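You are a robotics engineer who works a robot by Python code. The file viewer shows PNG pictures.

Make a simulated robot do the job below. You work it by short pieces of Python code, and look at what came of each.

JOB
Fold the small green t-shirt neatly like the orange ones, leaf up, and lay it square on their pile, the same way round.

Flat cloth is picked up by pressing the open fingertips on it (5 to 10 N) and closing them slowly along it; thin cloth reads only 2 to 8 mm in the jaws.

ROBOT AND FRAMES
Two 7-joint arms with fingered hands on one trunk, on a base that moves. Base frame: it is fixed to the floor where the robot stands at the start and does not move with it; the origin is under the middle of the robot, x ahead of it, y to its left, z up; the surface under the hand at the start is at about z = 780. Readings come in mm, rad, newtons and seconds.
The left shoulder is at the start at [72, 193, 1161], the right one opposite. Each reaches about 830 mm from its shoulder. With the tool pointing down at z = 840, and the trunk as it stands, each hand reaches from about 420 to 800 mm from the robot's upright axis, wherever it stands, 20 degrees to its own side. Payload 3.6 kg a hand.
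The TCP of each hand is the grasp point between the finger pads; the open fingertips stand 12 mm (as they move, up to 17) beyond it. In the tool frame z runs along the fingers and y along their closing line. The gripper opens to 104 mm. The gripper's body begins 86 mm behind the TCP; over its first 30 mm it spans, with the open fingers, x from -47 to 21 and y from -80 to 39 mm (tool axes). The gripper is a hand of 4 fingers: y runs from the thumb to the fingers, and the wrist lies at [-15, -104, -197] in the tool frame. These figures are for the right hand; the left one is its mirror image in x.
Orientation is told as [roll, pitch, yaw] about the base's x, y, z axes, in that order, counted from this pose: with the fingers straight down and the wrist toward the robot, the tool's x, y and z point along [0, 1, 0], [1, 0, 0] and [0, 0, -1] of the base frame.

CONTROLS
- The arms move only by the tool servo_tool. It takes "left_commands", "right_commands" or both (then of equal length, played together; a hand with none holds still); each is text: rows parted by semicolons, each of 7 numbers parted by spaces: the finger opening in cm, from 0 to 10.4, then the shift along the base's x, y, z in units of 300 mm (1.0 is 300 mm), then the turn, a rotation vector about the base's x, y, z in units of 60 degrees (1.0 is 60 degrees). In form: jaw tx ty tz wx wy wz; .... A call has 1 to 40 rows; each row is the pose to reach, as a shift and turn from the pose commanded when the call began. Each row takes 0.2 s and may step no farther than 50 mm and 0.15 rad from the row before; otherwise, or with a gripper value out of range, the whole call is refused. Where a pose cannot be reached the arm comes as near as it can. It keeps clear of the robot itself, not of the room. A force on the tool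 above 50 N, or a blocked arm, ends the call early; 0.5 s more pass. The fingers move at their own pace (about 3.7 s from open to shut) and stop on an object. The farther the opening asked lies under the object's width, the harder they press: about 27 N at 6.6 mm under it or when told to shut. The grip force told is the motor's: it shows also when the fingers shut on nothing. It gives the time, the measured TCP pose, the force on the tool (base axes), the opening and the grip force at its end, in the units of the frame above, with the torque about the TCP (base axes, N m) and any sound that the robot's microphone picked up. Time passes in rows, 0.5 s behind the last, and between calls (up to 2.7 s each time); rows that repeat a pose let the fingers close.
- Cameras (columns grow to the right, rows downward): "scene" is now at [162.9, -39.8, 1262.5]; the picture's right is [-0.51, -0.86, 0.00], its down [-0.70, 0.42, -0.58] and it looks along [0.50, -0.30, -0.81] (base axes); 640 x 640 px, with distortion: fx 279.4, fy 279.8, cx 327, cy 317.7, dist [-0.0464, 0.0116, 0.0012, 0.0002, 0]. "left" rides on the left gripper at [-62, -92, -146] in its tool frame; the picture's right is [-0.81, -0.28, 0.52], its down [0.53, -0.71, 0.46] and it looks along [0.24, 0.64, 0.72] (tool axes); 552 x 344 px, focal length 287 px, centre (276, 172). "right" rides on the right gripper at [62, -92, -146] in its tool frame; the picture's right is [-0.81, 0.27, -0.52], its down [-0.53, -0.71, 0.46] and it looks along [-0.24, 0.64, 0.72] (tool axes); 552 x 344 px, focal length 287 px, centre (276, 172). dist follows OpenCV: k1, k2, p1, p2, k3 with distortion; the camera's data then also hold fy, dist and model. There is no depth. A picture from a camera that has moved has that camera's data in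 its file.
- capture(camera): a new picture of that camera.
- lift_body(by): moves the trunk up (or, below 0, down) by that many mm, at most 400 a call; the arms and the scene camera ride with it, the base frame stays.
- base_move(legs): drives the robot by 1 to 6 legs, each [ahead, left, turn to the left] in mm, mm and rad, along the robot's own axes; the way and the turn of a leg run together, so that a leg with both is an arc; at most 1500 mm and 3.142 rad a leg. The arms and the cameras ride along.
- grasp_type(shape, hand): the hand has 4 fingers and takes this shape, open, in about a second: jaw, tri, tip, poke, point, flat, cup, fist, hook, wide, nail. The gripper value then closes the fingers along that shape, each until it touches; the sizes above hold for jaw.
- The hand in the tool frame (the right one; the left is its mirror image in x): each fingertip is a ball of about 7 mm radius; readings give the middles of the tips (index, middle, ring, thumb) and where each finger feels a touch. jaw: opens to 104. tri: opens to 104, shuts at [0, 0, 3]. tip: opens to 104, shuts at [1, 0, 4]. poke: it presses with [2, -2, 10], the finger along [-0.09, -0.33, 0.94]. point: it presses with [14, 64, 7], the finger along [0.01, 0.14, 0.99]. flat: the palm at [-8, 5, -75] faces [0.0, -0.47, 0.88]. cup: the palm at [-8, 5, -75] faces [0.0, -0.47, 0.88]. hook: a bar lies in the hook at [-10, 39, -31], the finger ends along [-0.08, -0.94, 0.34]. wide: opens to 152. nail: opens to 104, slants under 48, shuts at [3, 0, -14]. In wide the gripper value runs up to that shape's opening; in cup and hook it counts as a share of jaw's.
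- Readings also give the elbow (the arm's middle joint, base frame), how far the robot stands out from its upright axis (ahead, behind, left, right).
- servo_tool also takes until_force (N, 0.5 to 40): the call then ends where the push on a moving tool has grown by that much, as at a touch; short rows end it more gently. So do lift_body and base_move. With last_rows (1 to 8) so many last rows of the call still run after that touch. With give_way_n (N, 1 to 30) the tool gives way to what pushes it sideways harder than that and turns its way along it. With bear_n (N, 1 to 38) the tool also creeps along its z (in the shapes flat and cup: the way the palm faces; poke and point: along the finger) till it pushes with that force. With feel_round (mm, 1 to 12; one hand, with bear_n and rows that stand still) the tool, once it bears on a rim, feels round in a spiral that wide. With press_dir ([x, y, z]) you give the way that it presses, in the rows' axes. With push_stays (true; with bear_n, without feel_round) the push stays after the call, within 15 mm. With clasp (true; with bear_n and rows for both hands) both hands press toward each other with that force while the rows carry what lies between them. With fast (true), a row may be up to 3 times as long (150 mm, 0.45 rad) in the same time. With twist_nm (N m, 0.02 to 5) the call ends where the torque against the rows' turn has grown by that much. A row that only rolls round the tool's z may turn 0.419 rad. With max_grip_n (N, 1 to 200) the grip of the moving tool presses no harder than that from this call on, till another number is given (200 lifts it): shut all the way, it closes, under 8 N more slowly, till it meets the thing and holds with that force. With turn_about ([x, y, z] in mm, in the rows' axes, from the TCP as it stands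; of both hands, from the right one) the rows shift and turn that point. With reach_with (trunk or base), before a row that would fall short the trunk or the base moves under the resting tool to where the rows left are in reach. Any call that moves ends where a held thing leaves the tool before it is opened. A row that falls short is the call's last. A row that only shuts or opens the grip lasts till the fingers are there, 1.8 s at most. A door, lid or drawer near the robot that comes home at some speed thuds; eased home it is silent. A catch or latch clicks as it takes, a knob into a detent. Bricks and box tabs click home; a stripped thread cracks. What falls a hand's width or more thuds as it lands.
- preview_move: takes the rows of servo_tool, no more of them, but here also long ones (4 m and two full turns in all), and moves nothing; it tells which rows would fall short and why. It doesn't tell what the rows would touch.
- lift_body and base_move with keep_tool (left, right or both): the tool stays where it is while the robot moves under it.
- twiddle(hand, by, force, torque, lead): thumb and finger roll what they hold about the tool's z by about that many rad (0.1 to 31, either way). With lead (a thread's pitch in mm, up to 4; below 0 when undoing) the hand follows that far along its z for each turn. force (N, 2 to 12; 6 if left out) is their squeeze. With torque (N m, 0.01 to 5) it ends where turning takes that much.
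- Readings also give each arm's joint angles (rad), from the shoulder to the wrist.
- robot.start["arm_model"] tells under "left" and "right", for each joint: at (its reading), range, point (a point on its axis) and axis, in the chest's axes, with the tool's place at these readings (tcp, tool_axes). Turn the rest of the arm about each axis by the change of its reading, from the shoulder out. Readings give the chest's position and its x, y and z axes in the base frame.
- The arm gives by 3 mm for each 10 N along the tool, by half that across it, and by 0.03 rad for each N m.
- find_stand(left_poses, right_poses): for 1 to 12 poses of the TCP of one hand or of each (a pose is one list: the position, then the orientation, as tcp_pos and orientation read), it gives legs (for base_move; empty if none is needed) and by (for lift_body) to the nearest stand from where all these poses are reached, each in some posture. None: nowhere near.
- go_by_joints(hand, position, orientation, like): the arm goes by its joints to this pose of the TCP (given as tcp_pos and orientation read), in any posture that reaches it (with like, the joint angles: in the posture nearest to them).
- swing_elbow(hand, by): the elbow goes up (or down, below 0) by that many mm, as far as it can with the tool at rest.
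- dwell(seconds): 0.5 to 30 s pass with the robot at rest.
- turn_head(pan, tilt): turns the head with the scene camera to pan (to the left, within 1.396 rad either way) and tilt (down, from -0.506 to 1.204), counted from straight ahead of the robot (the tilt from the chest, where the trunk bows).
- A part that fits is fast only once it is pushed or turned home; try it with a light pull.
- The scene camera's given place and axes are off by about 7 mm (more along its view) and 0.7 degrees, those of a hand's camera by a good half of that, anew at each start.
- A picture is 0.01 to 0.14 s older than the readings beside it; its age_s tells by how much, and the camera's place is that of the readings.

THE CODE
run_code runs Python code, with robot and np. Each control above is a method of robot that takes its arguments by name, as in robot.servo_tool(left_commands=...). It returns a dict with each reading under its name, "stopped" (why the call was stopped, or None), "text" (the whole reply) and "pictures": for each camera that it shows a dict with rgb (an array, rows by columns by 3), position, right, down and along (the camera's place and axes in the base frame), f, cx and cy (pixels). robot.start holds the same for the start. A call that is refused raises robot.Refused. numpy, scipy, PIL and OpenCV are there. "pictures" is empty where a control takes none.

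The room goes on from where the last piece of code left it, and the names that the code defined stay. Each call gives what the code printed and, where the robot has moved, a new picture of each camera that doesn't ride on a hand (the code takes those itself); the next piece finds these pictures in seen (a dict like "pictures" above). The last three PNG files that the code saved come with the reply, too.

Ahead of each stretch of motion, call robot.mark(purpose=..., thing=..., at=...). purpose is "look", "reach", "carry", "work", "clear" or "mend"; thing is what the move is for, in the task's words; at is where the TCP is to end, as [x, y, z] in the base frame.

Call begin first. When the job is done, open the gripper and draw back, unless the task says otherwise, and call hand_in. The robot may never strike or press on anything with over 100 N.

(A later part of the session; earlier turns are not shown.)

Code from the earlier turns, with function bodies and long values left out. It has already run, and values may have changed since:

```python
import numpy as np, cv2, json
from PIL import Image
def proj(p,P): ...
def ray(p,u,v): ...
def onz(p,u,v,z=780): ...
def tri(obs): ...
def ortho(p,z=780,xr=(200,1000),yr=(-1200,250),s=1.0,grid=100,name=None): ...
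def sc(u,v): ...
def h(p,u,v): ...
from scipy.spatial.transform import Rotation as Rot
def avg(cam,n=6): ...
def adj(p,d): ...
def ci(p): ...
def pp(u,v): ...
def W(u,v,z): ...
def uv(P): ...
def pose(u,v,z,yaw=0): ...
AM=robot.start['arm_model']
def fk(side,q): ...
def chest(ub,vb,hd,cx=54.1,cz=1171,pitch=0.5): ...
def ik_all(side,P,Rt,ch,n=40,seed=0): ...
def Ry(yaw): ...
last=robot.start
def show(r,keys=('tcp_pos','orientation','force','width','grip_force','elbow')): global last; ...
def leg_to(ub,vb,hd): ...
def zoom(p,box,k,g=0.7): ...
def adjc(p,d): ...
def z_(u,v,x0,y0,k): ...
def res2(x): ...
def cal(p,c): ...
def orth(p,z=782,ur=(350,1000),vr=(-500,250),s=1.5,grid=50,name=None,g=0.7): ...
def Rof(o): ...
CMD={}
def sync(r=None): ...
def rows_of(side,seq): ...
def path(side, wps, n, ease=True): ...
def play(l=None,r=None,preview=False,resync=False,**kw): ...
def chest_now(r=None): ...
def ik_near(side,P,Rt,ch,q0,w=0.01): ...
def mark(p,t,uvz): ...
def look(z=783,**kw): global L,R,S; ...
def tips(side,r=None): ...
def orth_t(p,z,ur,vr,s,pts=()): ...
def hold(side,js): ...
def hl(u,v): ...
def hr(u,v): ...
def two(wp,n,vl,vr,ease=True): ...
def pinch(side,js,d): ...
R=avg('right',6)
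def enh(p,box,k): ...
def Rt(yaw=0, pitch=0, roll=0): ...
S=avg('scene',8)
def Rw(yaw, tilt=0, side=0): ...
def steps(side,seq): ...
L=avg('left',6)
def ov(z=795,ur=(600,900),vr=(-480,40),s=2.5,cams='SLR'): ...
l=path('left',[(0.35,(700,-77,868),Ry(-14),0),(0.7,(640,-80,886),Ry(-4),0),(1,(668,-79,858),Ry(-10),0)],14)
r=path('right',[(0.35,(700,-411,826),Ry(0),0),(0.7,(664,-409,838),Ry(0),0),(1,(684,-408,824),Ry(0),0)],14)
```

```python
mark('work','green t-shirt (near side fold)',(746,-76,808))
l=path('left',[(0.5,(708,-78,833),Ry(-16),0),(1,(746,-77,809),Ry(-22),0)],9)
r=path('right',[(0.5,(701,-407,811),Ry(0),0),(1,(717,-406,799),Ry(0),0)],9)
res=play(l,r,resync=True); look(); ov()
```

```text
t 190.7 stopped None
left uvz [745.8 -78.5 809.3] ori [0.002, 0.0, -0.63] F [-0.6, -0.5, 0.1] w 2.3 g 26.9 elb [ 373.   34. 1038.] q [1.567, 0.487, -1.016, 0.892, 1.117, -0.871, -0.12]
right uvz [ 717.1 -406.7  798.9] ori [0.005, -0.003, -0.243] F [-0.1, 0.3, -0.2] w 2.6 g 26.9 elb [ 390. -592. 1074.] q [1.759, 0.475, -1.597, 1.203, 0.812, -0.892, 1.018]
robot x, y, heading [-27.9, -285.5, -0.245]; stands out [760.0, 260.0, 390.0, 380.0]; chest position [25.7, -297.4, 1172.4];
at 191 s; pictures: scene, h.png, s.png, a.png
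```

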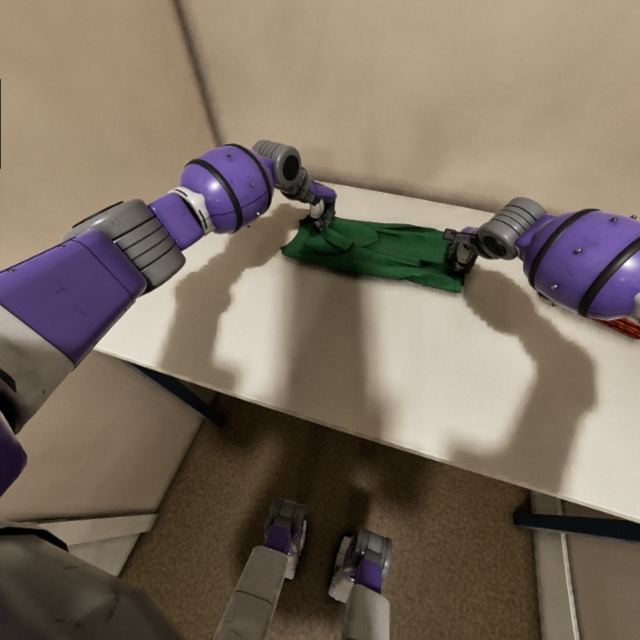

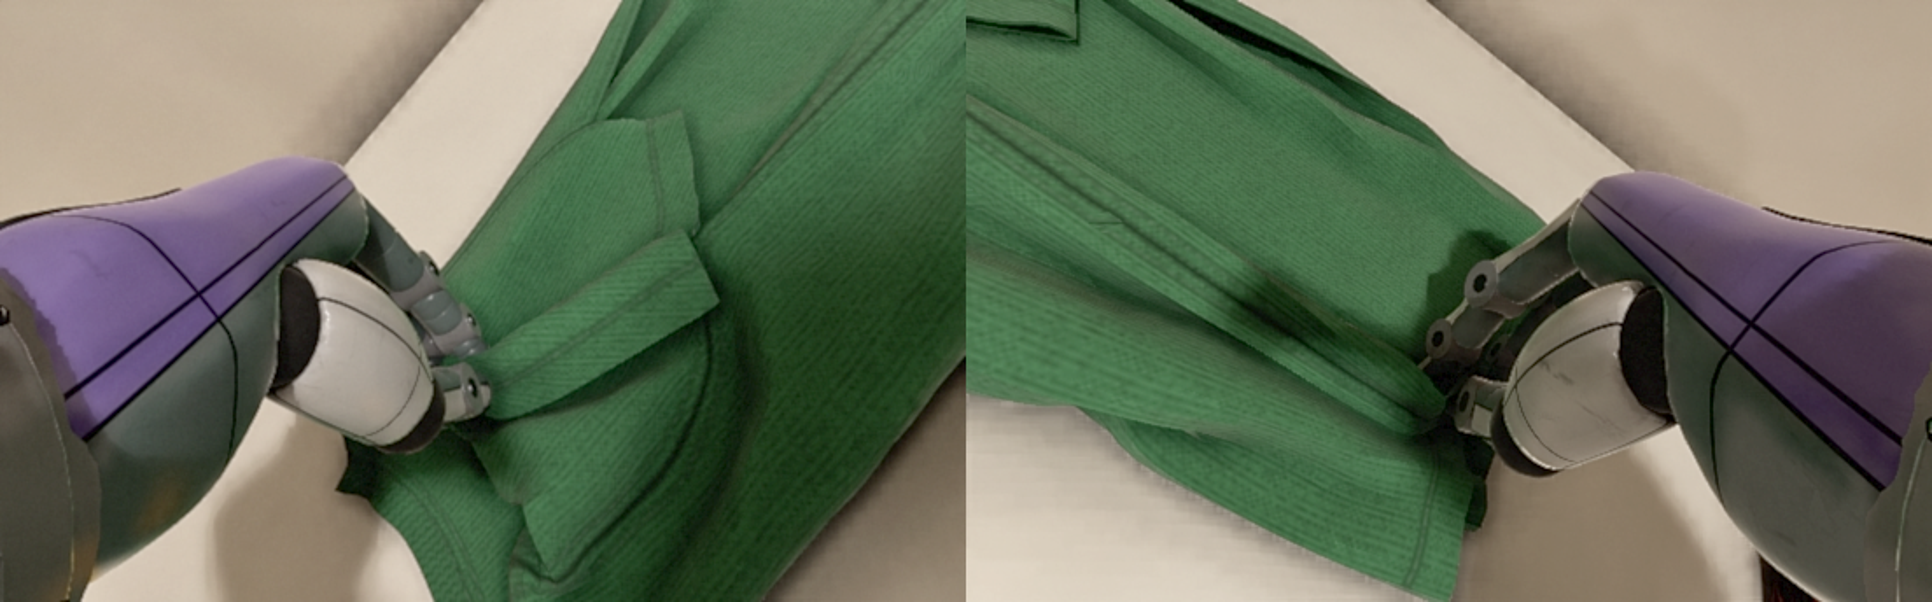

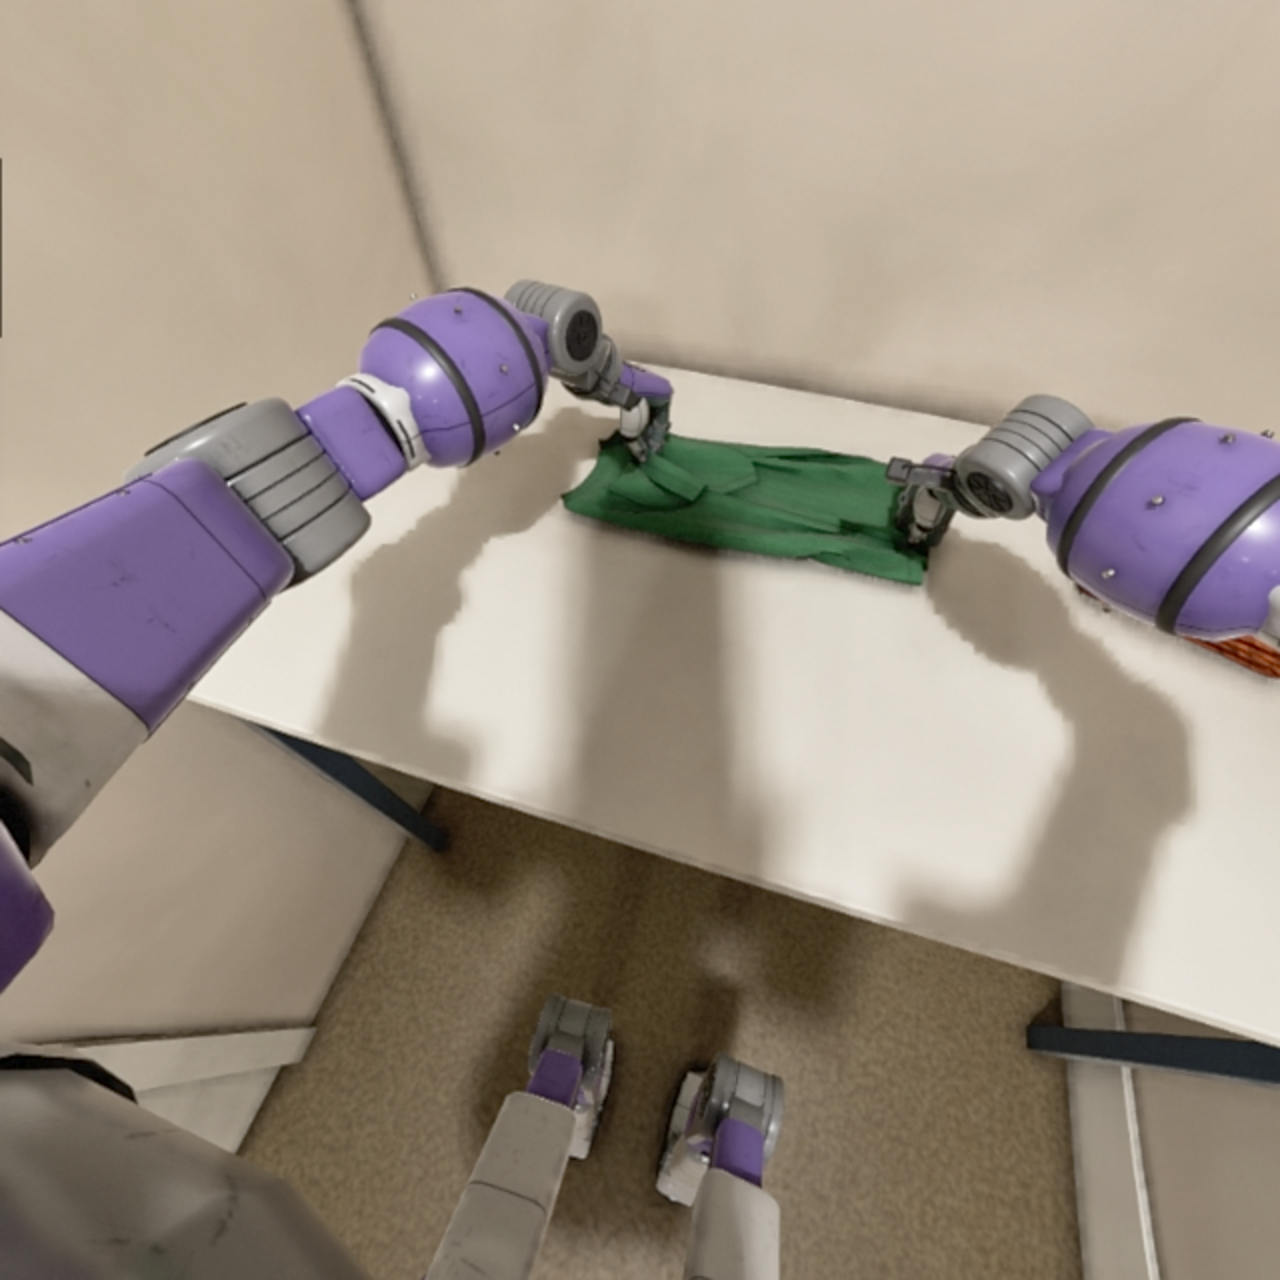

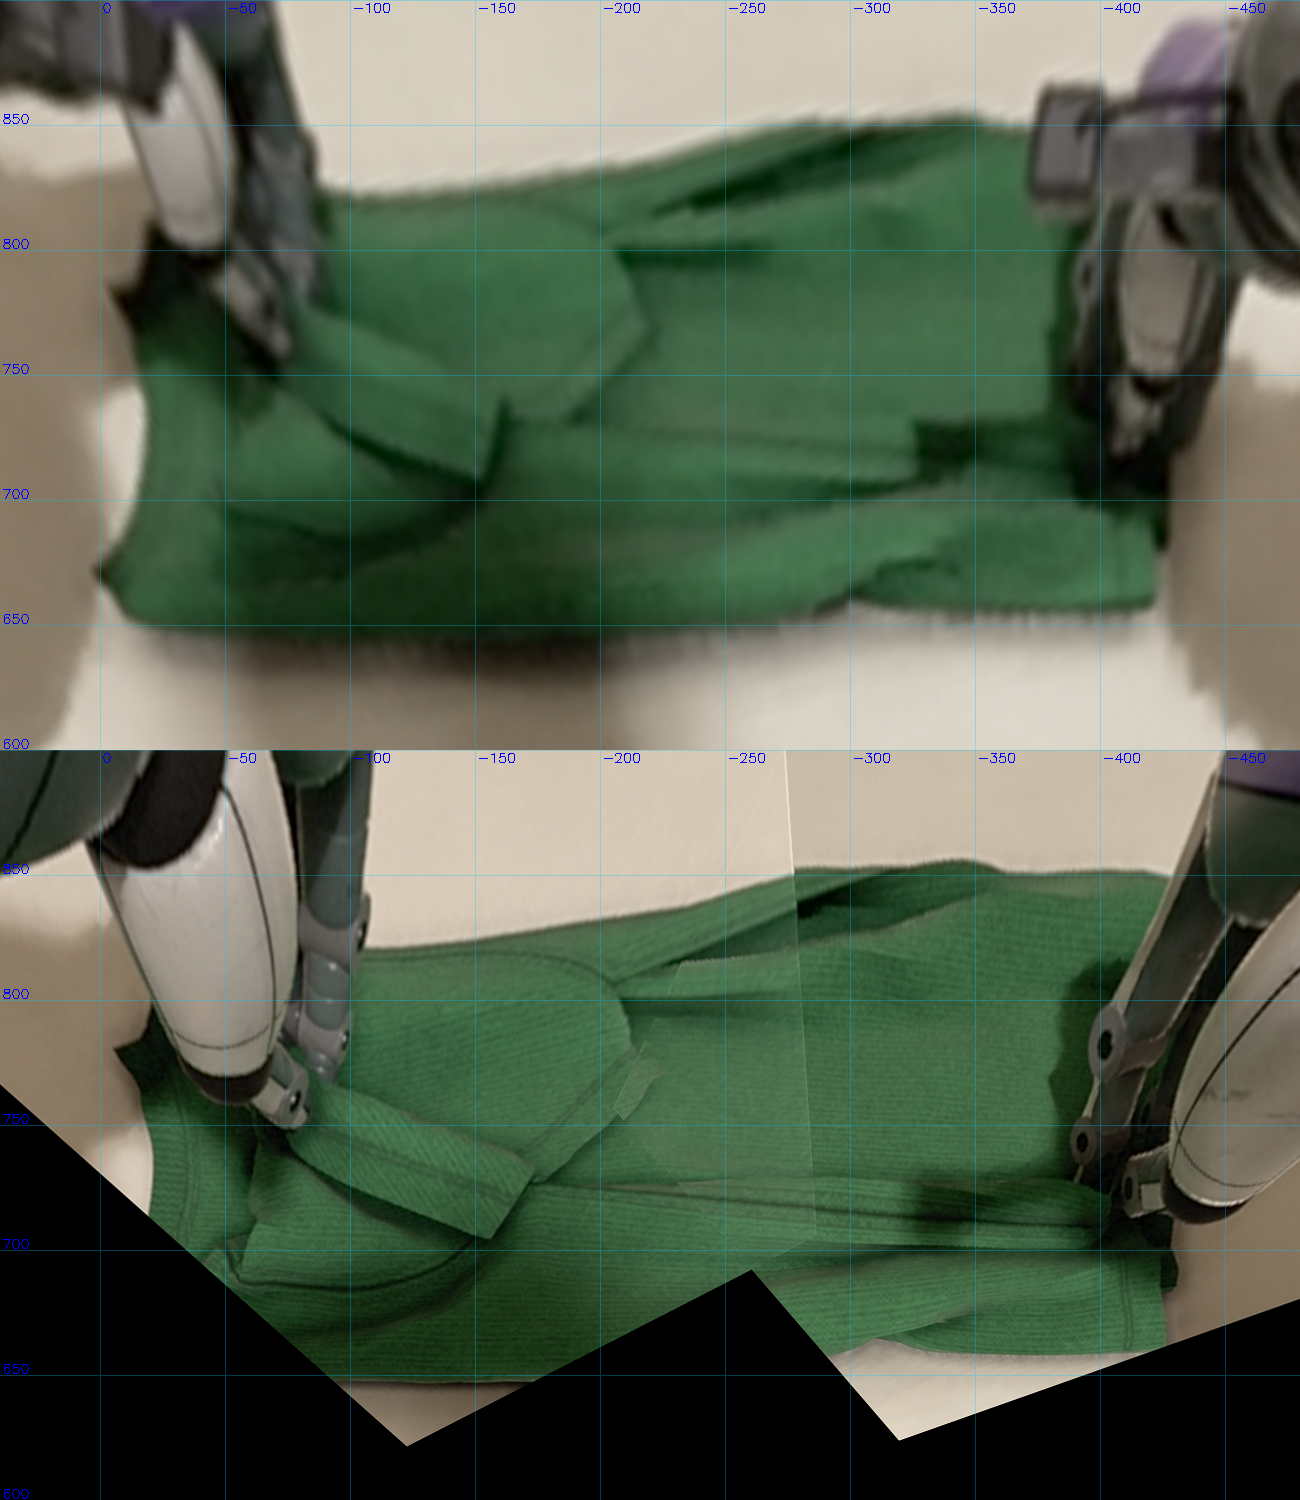

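```python
mark('clear','green t-shirt (let go of the near flap)',(775,-90,812))
n=10
def opening(side,n,sw,dz,pit,yaw,j1=4.2):
    p,Rm=CMD[side]; y=Rm[:,1].copy(); y[2]=0; y/=np.linalg.norm(y); out=[]
    for k in range(1,n+1):
        f=min(1,k/(n-2)); g=k/n
        out.append((p+y*(j1*5*f+sw*g)+np.array([0,0,dz*g]),Rt(yaw,pit*g),0.4+(j1-0.4)*f))
    return out
l=opening('left',n,6,4,8,-22); r=opening('right',n,4,4,8,0)
res=play(l,r,resync=True); look(); ov()
```

```text
t 192.9 stopped None
left uvz [771.  -88.2 813.2] ori [-0.002, -0.138, -0.623] F [-0.9, -0.5, 0.3] w 40.6 g 0.1 elb [ 374.   26. 1031.] q [1.541, 0.457, -0.972, 0.846, 1.124, -0.721, -0.173]
right uvz [ 742.  -405.8  803.1] ori [-0.007, -0.138, -0.236] F [-0.3, 0.3, -0.3] w 40.6 g 0.2 elb [ 390. -588. 1066.] q [1.731, 0.461, -1.585, 1.176, 0.63, -0.817, 1.112]
robot x, y, heading [-27.9, -285.5, -0.245]; stands out [790.0, 260.0, 380.0, 370.0]; chest position [25.5, -297.1, 1172.4];
at 193 s; pictures: scene, h.png, s.png, a.png
```

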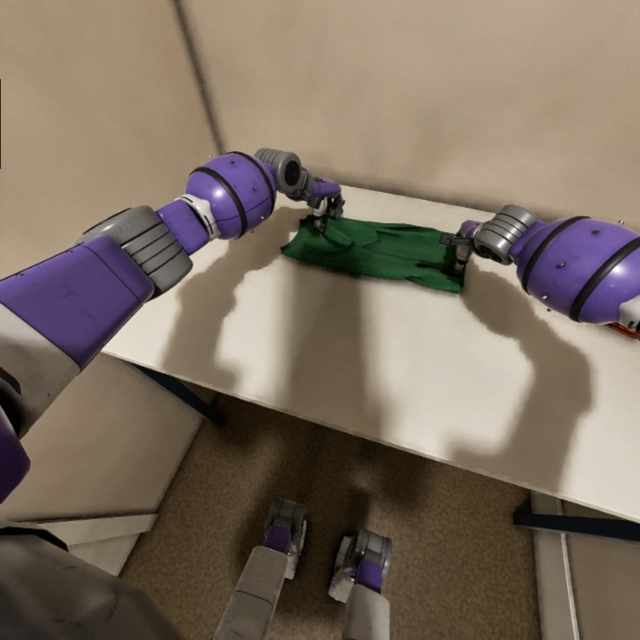

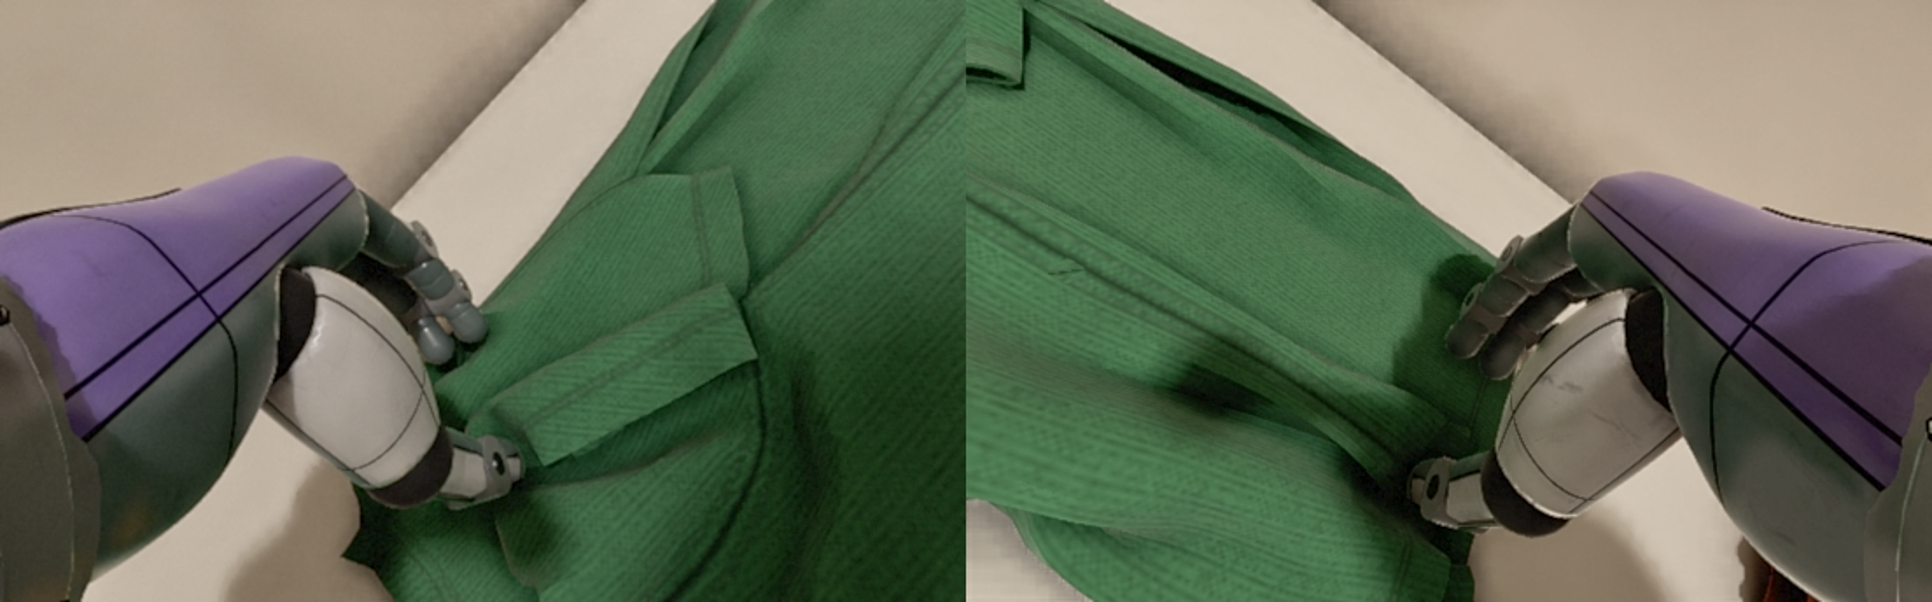

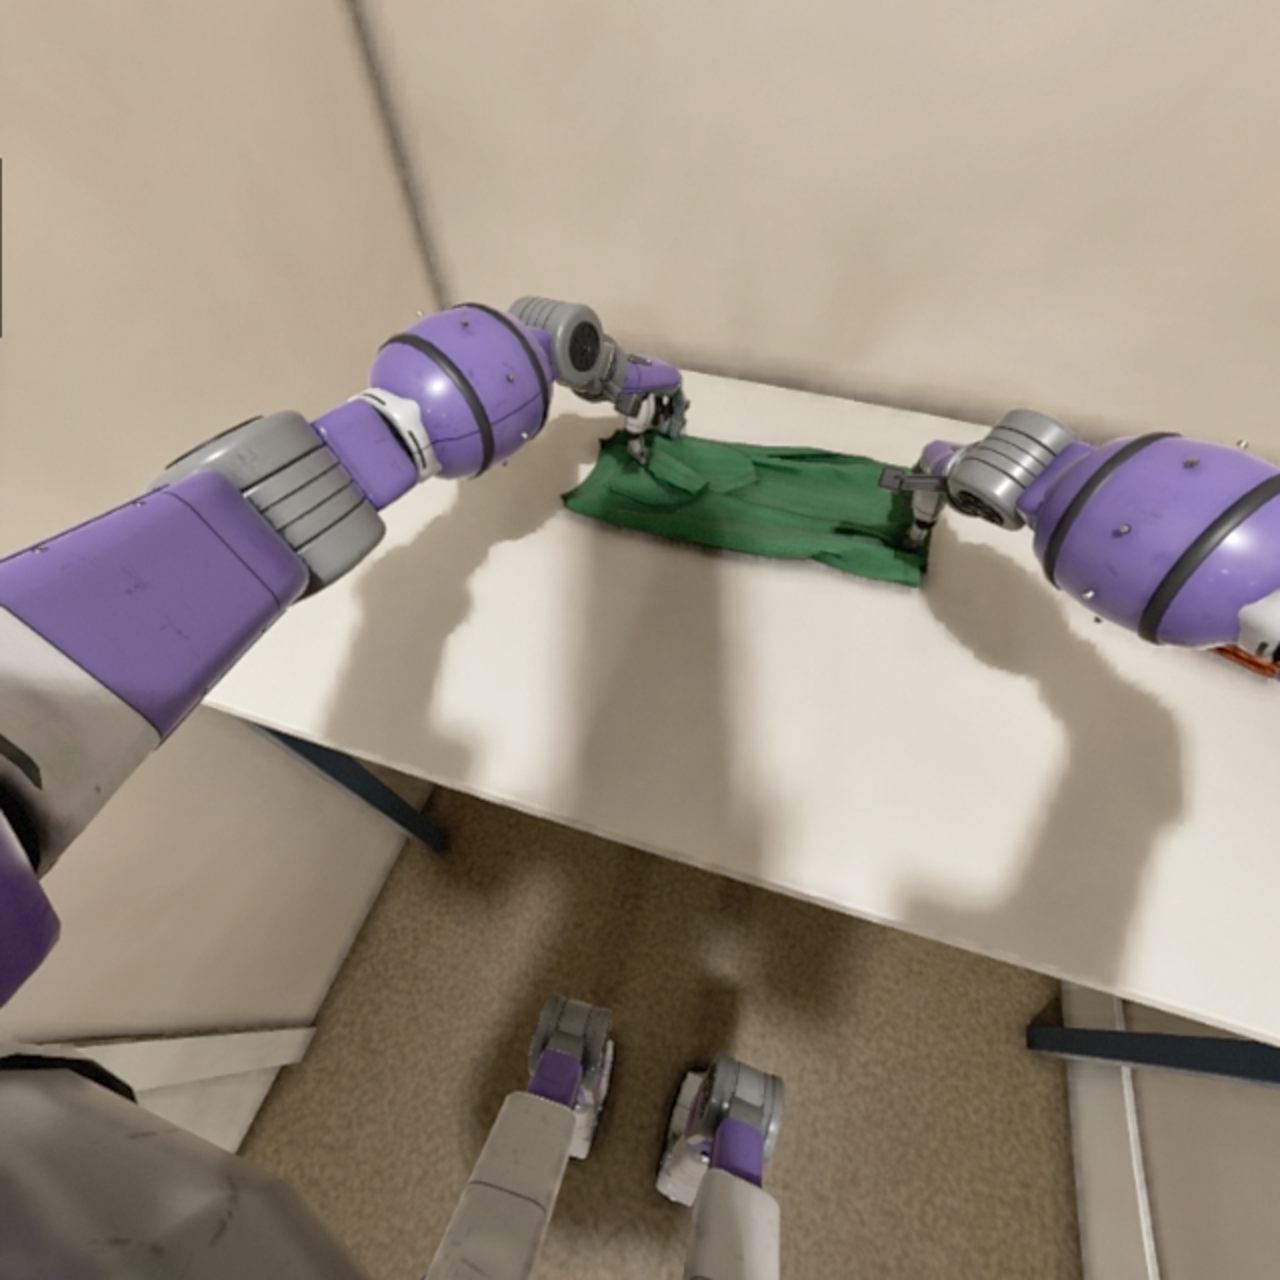

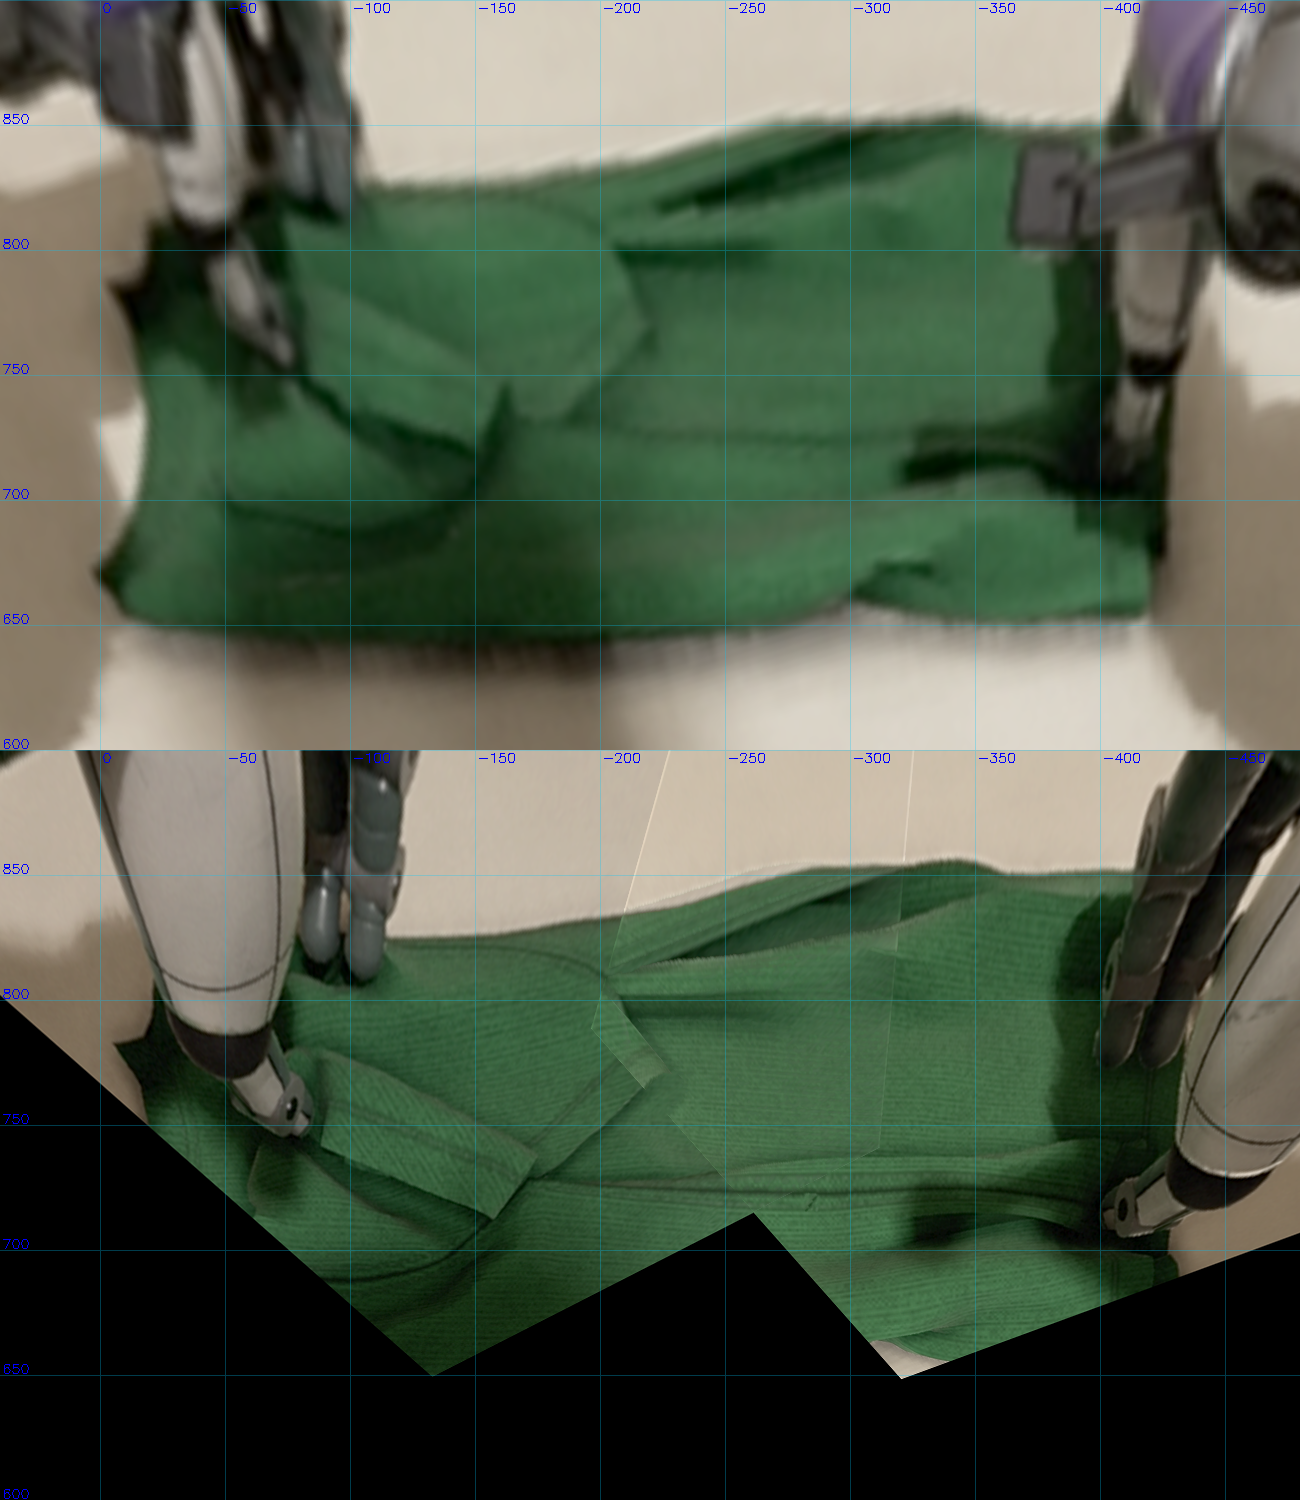

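```python
def thumb_at(P,Rm,side):
    t=np.array(last[side+'_fingertips'][3]); return tuple(uv(W(*P)-Rm@t))
print(tips('left')[3],tips('right')[3])
mark('work','green t-shirt (brush the near cuff and seam flat)',(800,-122,850))
Rl=Rt(-22,13); Rr_=Rt(0,14)
l=path('left',[(0.2,thumb_at((727,-73,811),Rl,'left'),Rl,4.2),(0.38,thumb_at((716,-92,807),Rl,'left'),Rl,4.2),(0.6,thumb_at((748,-104,806),Rl,'left'),Rl,4.2),(0.8,thumb_at((778,-114,812),Rt(-22,17),'left'),Rt(-22,17),4.2),(1,thumb_at((782,-116,850),Rt(-22,20),'left'),Rt(-22,20),4.2)],20,ease=False)
r=path('right',[(0.3,thumb_at((728,-404,796),Rr_,'right'),Rr_,4.2),(0.6,thumb_at((744,-404,798),Rr_,'right'),Rr_,4.2),(0.8,thumb_at((750,-405,815),Rr_,'right'),Rr_,4.2),(1,thumb_at((745,-415,850),Rt(8,10),'right'),Rt(8,10),4.2)],20,ease=False)
print(steps('left',l),steps('right',r)); play(l,r,preview=True)
```

```text
[744.753 -77.39  806.423] [ 713.35  -406.415  795.394]
(np.float64(13.295612219521445), 0.03299757324956708) (np.float64(10.31880406504257), 0.05731123418237)
every row is in reach
left fingertips at the last pose, as now bent (base frame): [[772.0, -337.0, 869.0], [782.0, -323.0, 869.0], [791.0, -310.0, 873.0], [732.0, -300.0, 850.0]]
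right fingertips at the last pose, as now bent (base frame): [[681.0, -582.0, 860.0], [679.0, -599.0, 860.0], [678.0, -615.0, 864.0], [624.0, -582.0, 851.0]]
at 193 s; pictures: scene
```

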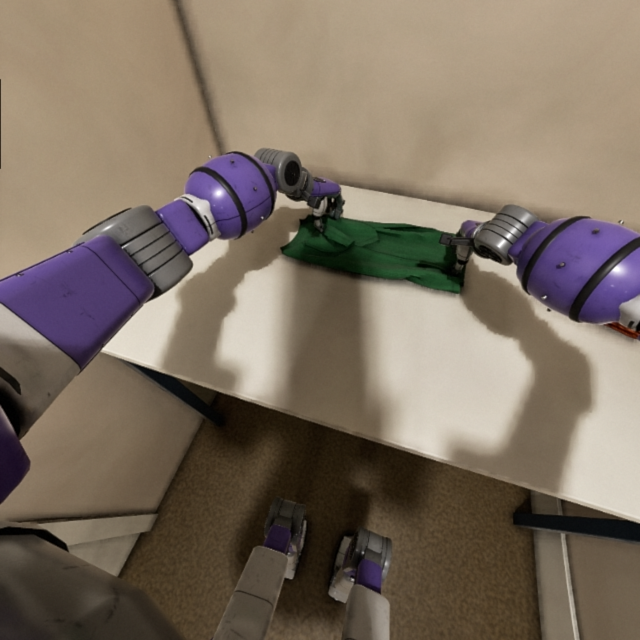

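```python
res=play(l,r,resync=True); look(); ov()
```

```text
t 197.4 stopped None
left uvz [ 806.4 -125.8  862.4] ori [0.0, -0.351, -0.63] F [-0.6, -0.7, -0.1] w 40.6 g 0.1 elb [ 378.   18. 1032.] q [1.552, 0.428, -0.942, 0.892, 1.077, -0.564, -0.131]
right uvz [ 773.4 -410.9  859. ] ori [0.003, -0.176, -0.103] F [0.1, 0.6, -0.6] w 40.6 g 0.0 elb [ 398. -591. 1099.] q [1.854, 0.473, -1.616, 1.103, 0.873, -0.689, 0.84]
robot x, y, heading [-27.9, -285.5, -0.245]; stands out [820.0, 260.0, 380.0, 380.0]; chest position [25.6, -297.2, 1172.1];
at 198 s; pictures: scene, h.png, s.png, a.png
```

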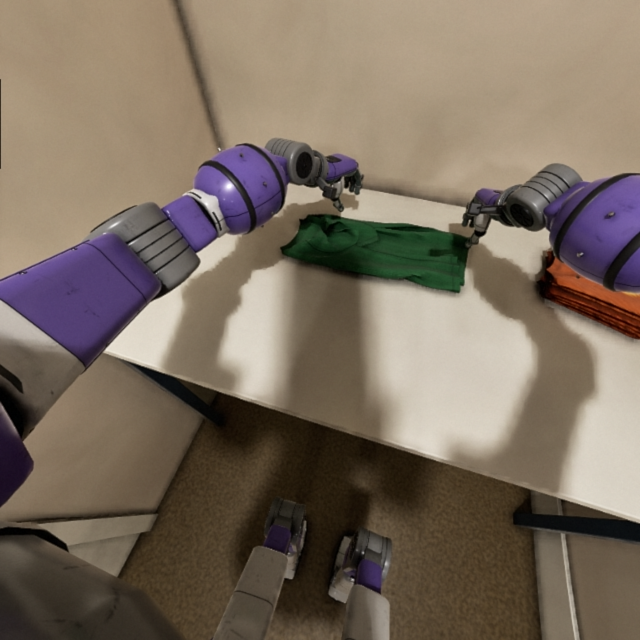

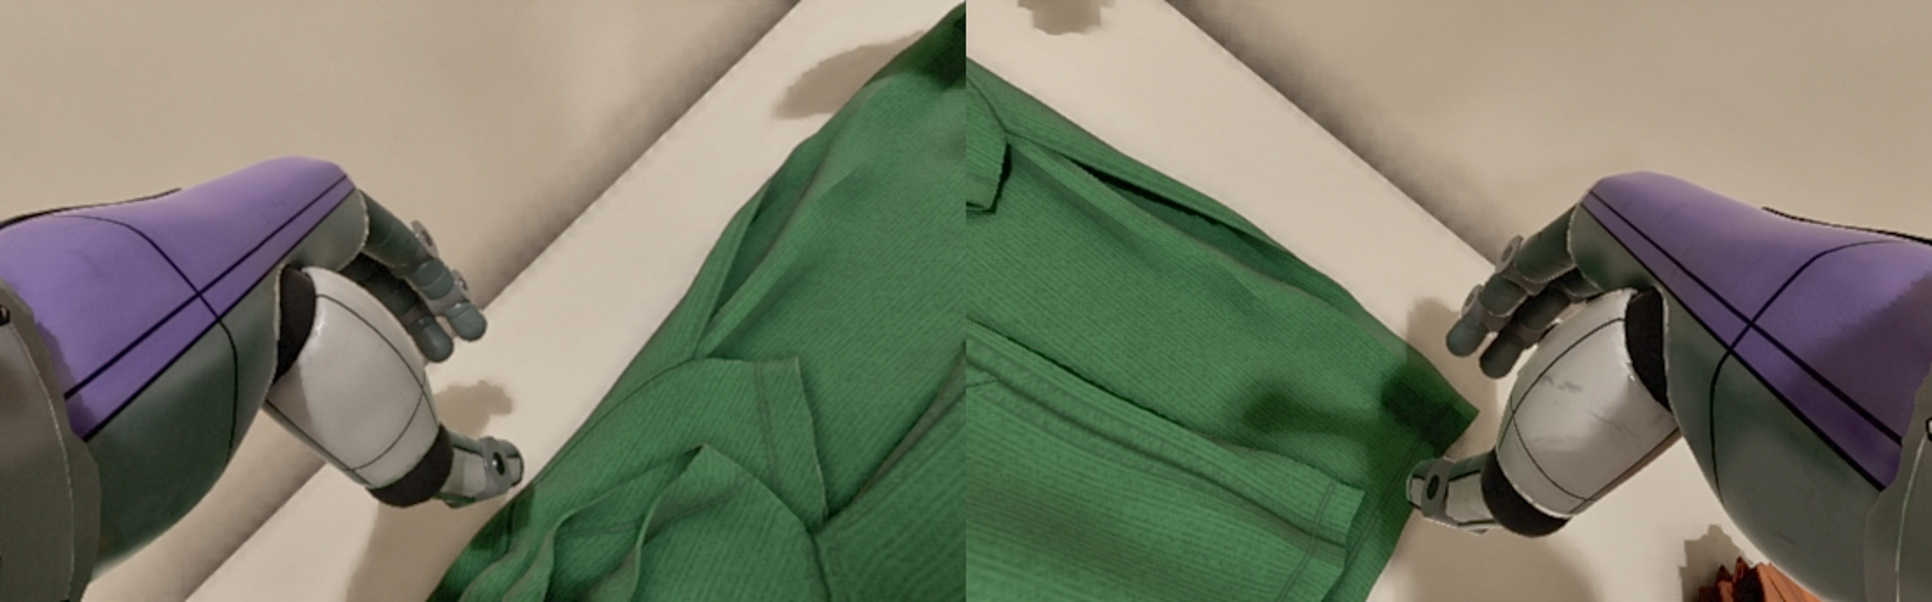

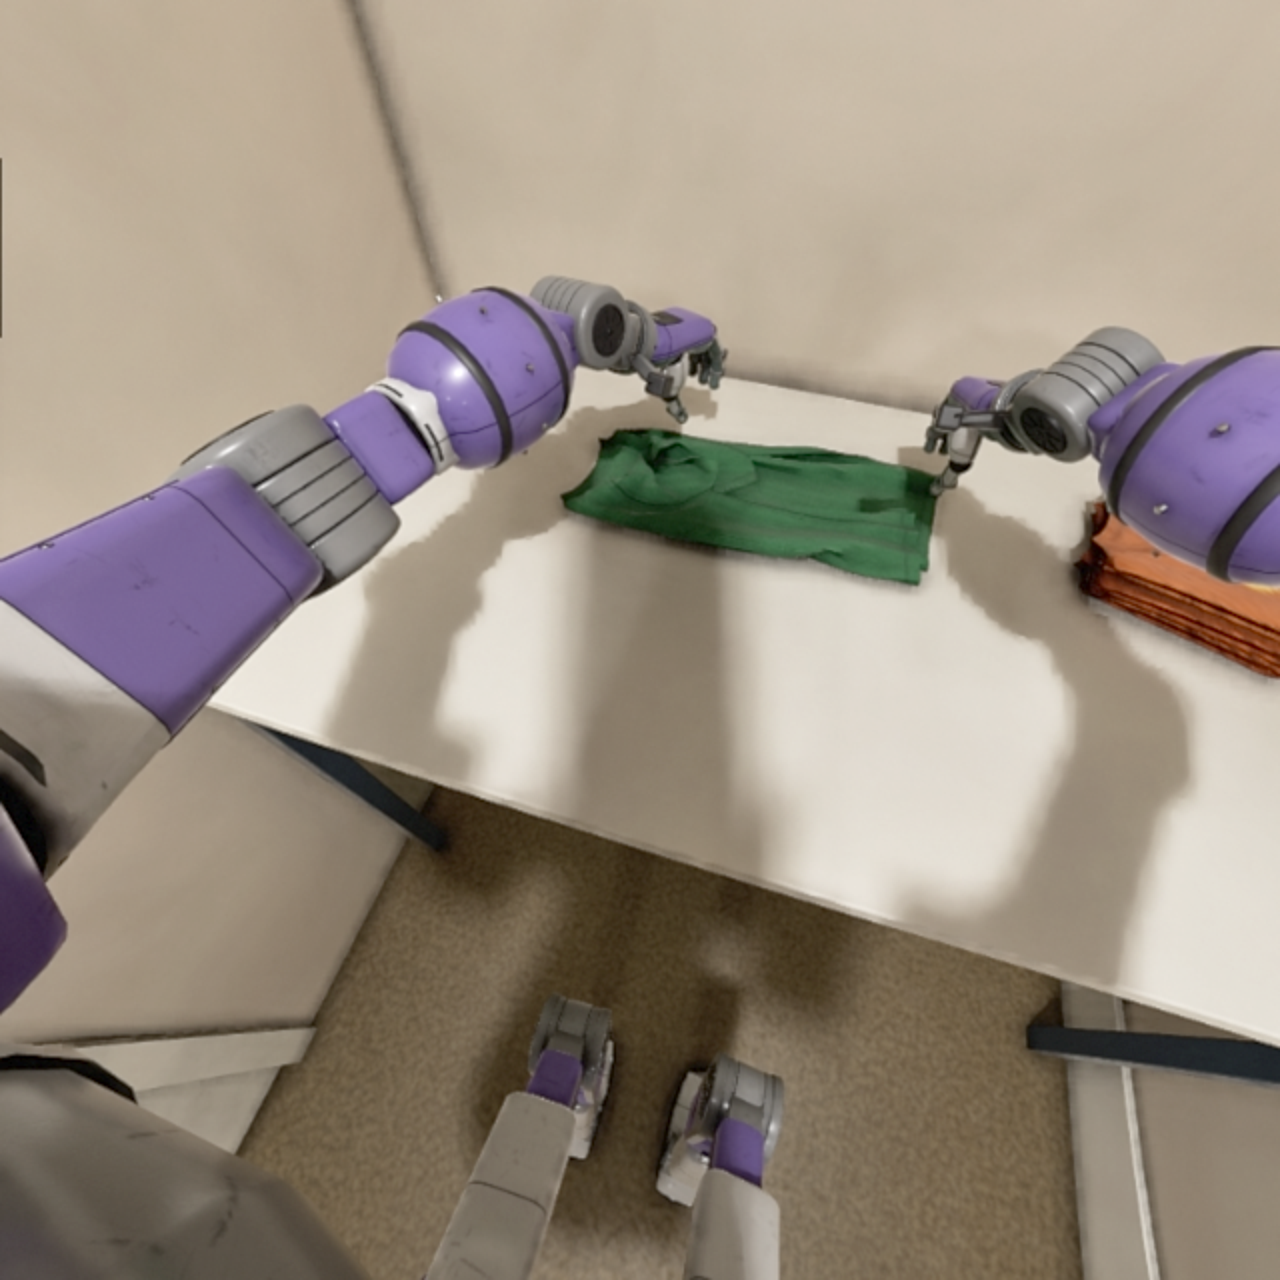

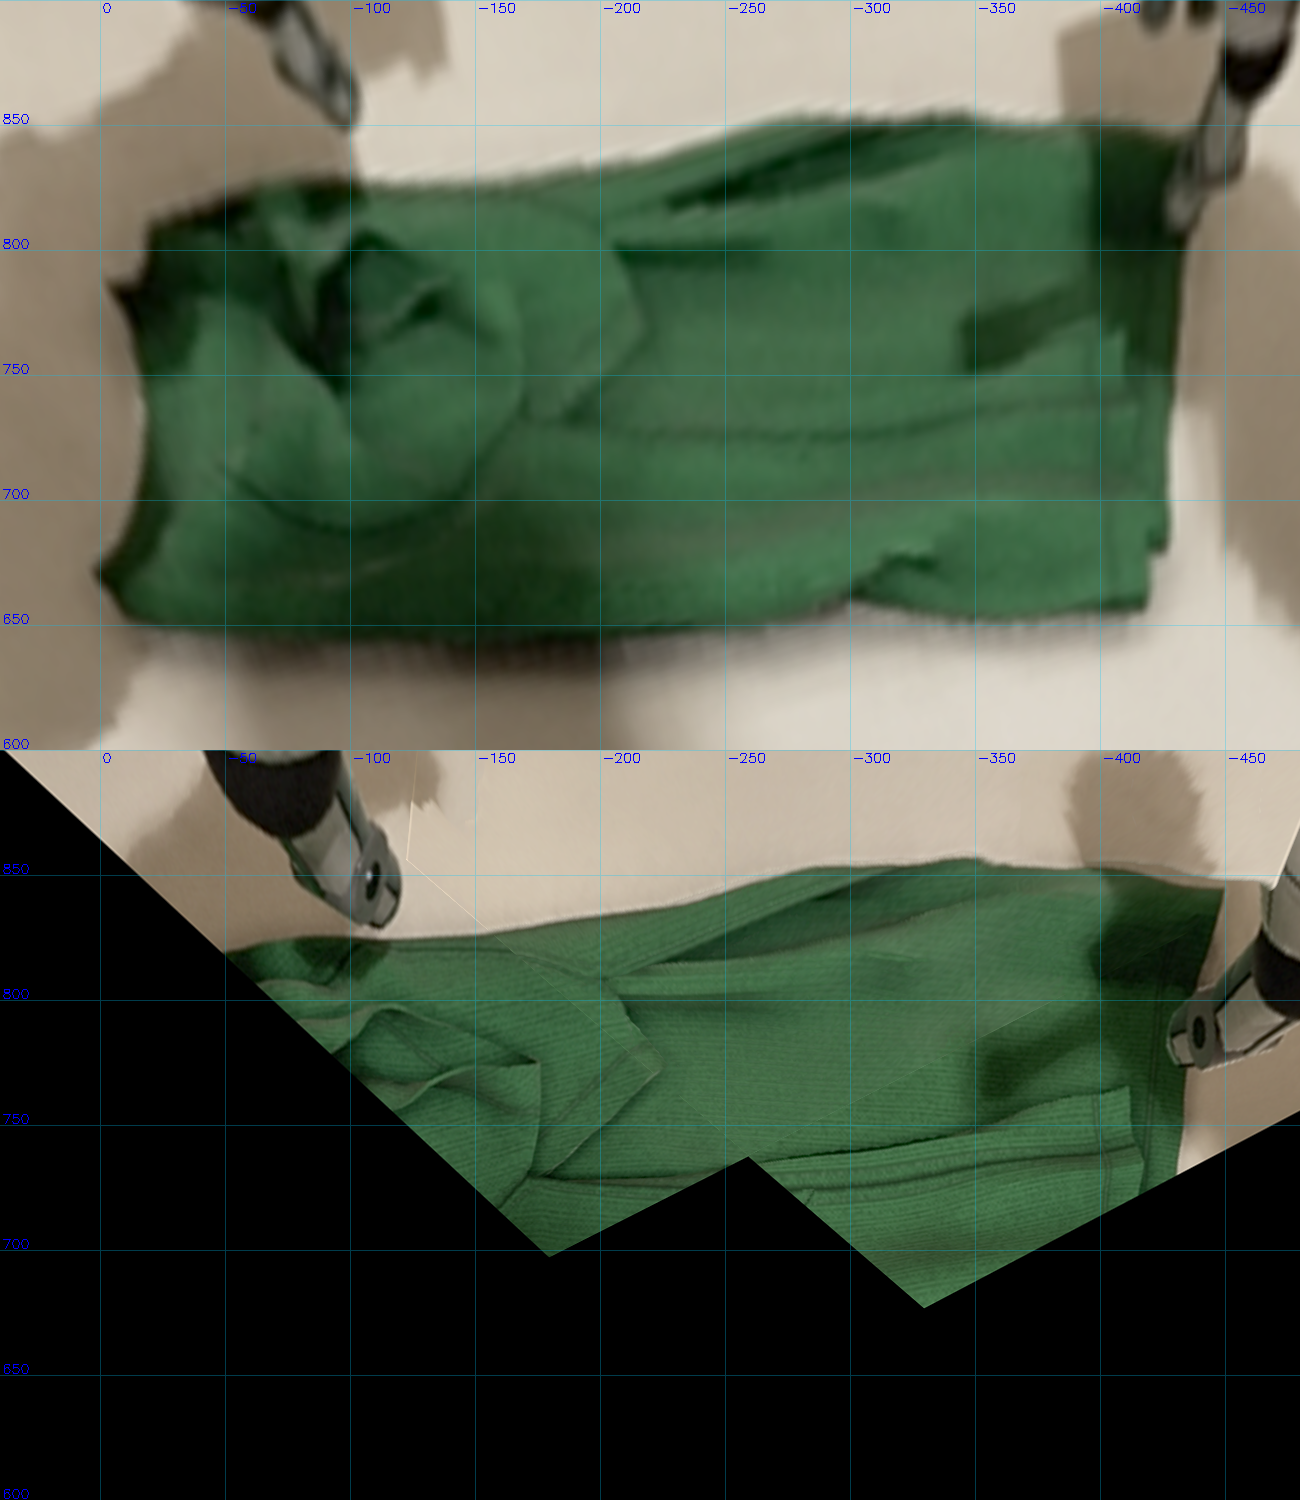

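```python
for s in('left','right'): print(s,np.round(AM[s]['range'],2).tolist())
c,Rc=chest_now(); print(c,Rot.from_matrix(Rc).as_euler('ZYX'))
for s in('left','right'):
    pts=fk(s,np.array(last[s+'_joint angles']))[0]@Rc.T+c; print(np.round([uv(p) for p in pts]))
print([k for k in last.keys()])
print(last['text'][:2500])
```

```text
left [[-1.15, 2.97], [-0.4, 2.57], [-2.57, 2.57], [0.03, 2.51], [-2.86, 2.86], [-2.01, 2.01], [-3.0, 3.0]]
right [[-1.15, 2.97], [-0.4, 2.57], [-2.57, 2.57], [0.03, 2.51], [-2.86, 2.86], [-2.01, 2.01], [-3.0, 3.0]]
[  25.6 -297.2 1172.1] [-0.242  0.499  0.   ]
[[ 114. -158. 1163.]
 [ 114.  -90. 1163.]
 [ 188.  -51. 1120.]
 [ 377.   18. 1032.]
 [ 472.   12. 1014.]
 [ 658.  -49. 1012.]
 [ 701.  -66.  982.]]
[[ 114. -407. 1163.]
 [ 114. -475. 1163.]
 [ 195. -518. 1145.]
 [ 398. -591. 1099.]
 [ 487. -560. 1076.]
 [ 639. -445. 1035.]
 [ 679. -439.  997.]]
['stopped', 'text', 'time_s', 'left_tcp_pos', 'left_orientation', 'left_force', 'left_wrist_torque', 'left_width', 'left_grip_force', 'left_shape', 'left_fingertips', 'left_joint angles', 'left_elbow', 'right_tcp_pos', 'right_orientation', 'right_force', 'right_wrist_torque', 'right_width', 'right_grip_force', 'right_shape', 'right_fingertips', 'right_joint angles', 'right_elbow', "left joints allow a turn about the tool's z of", "right joints allow a turn about the tool's z of", 'trunk travel left (down, up)', 'robot x, y, heading', 'stands out', 'chest position', 'chest axes', 'head pan, tilt', 'pictures']
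time_s: 197.4
left_tcp_pos: [752.6, -315.8, 862.4]
left_orientation: [0.0, -0.351, -0.63]
left_force: [-0.6, -0.7, -0.1]
left_wrist_torque: [0.06, -0.07, 0.1]
left_width: 40.6
left_grip_force: 0.1
left_shape: jaw
left_fingertips: [[-5.6, 28.2, 4.7], [10.5, 28.2, 4.6], [26.9, 29.1, -0.3], [0.3, -29.1, 2.8]]
left_joint angles: [1.552, 0.428, -0.942, 0.892, 1.077, -0.564, -0.131]
left_elbow: [371.0, -73.0, 1032.0]
right_tcp_pos: [652.1, -584.6, 859.0]
right_orientation: [0.003, -0.176, -0.103]
right_force: [0.1, 0.6, -0.6]
right_wrist_torque: [-0.06, -0.05, -0.04]
right_width: 40.6
right_grip_force: 0.0
right_shape: jaw
right_fingertips: [[5.7, 27.5, 3.4], [-11.4, 28.6, 3.7], [-25.9, 29.1, -0.3], [-0.4, -29.4, 3.7]]
right_joint angles: [1.854, 0.473, -1.616, 1.103, 0.873, -0.689, 0.84]
right_elbow: [244.0, -669.0, 1099.0]
left joints allow a turn about the tool's z of: [0.0, 0.0]
right joints allow a turn about the tool's z of: [1.222, -0.175]
trunk travel left (down, up): [-396.0, 140.0]
robot x, y, heading: [-27.9, -285.5, -0.245]
stands out: [820.0, 260.0, 380.0, 380.0]
chest position: [25.6, -297.2, 1172.1]
chest axes: [[0.8525, -0.2108, -0.4783], [0.2401, 0.9708, 0.0], [0.4643, -0.1149, 0.8782]]
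head pan, tilt: [0.3, 0.998]
at 198 s; pictures: none, as the robot has not moved
```

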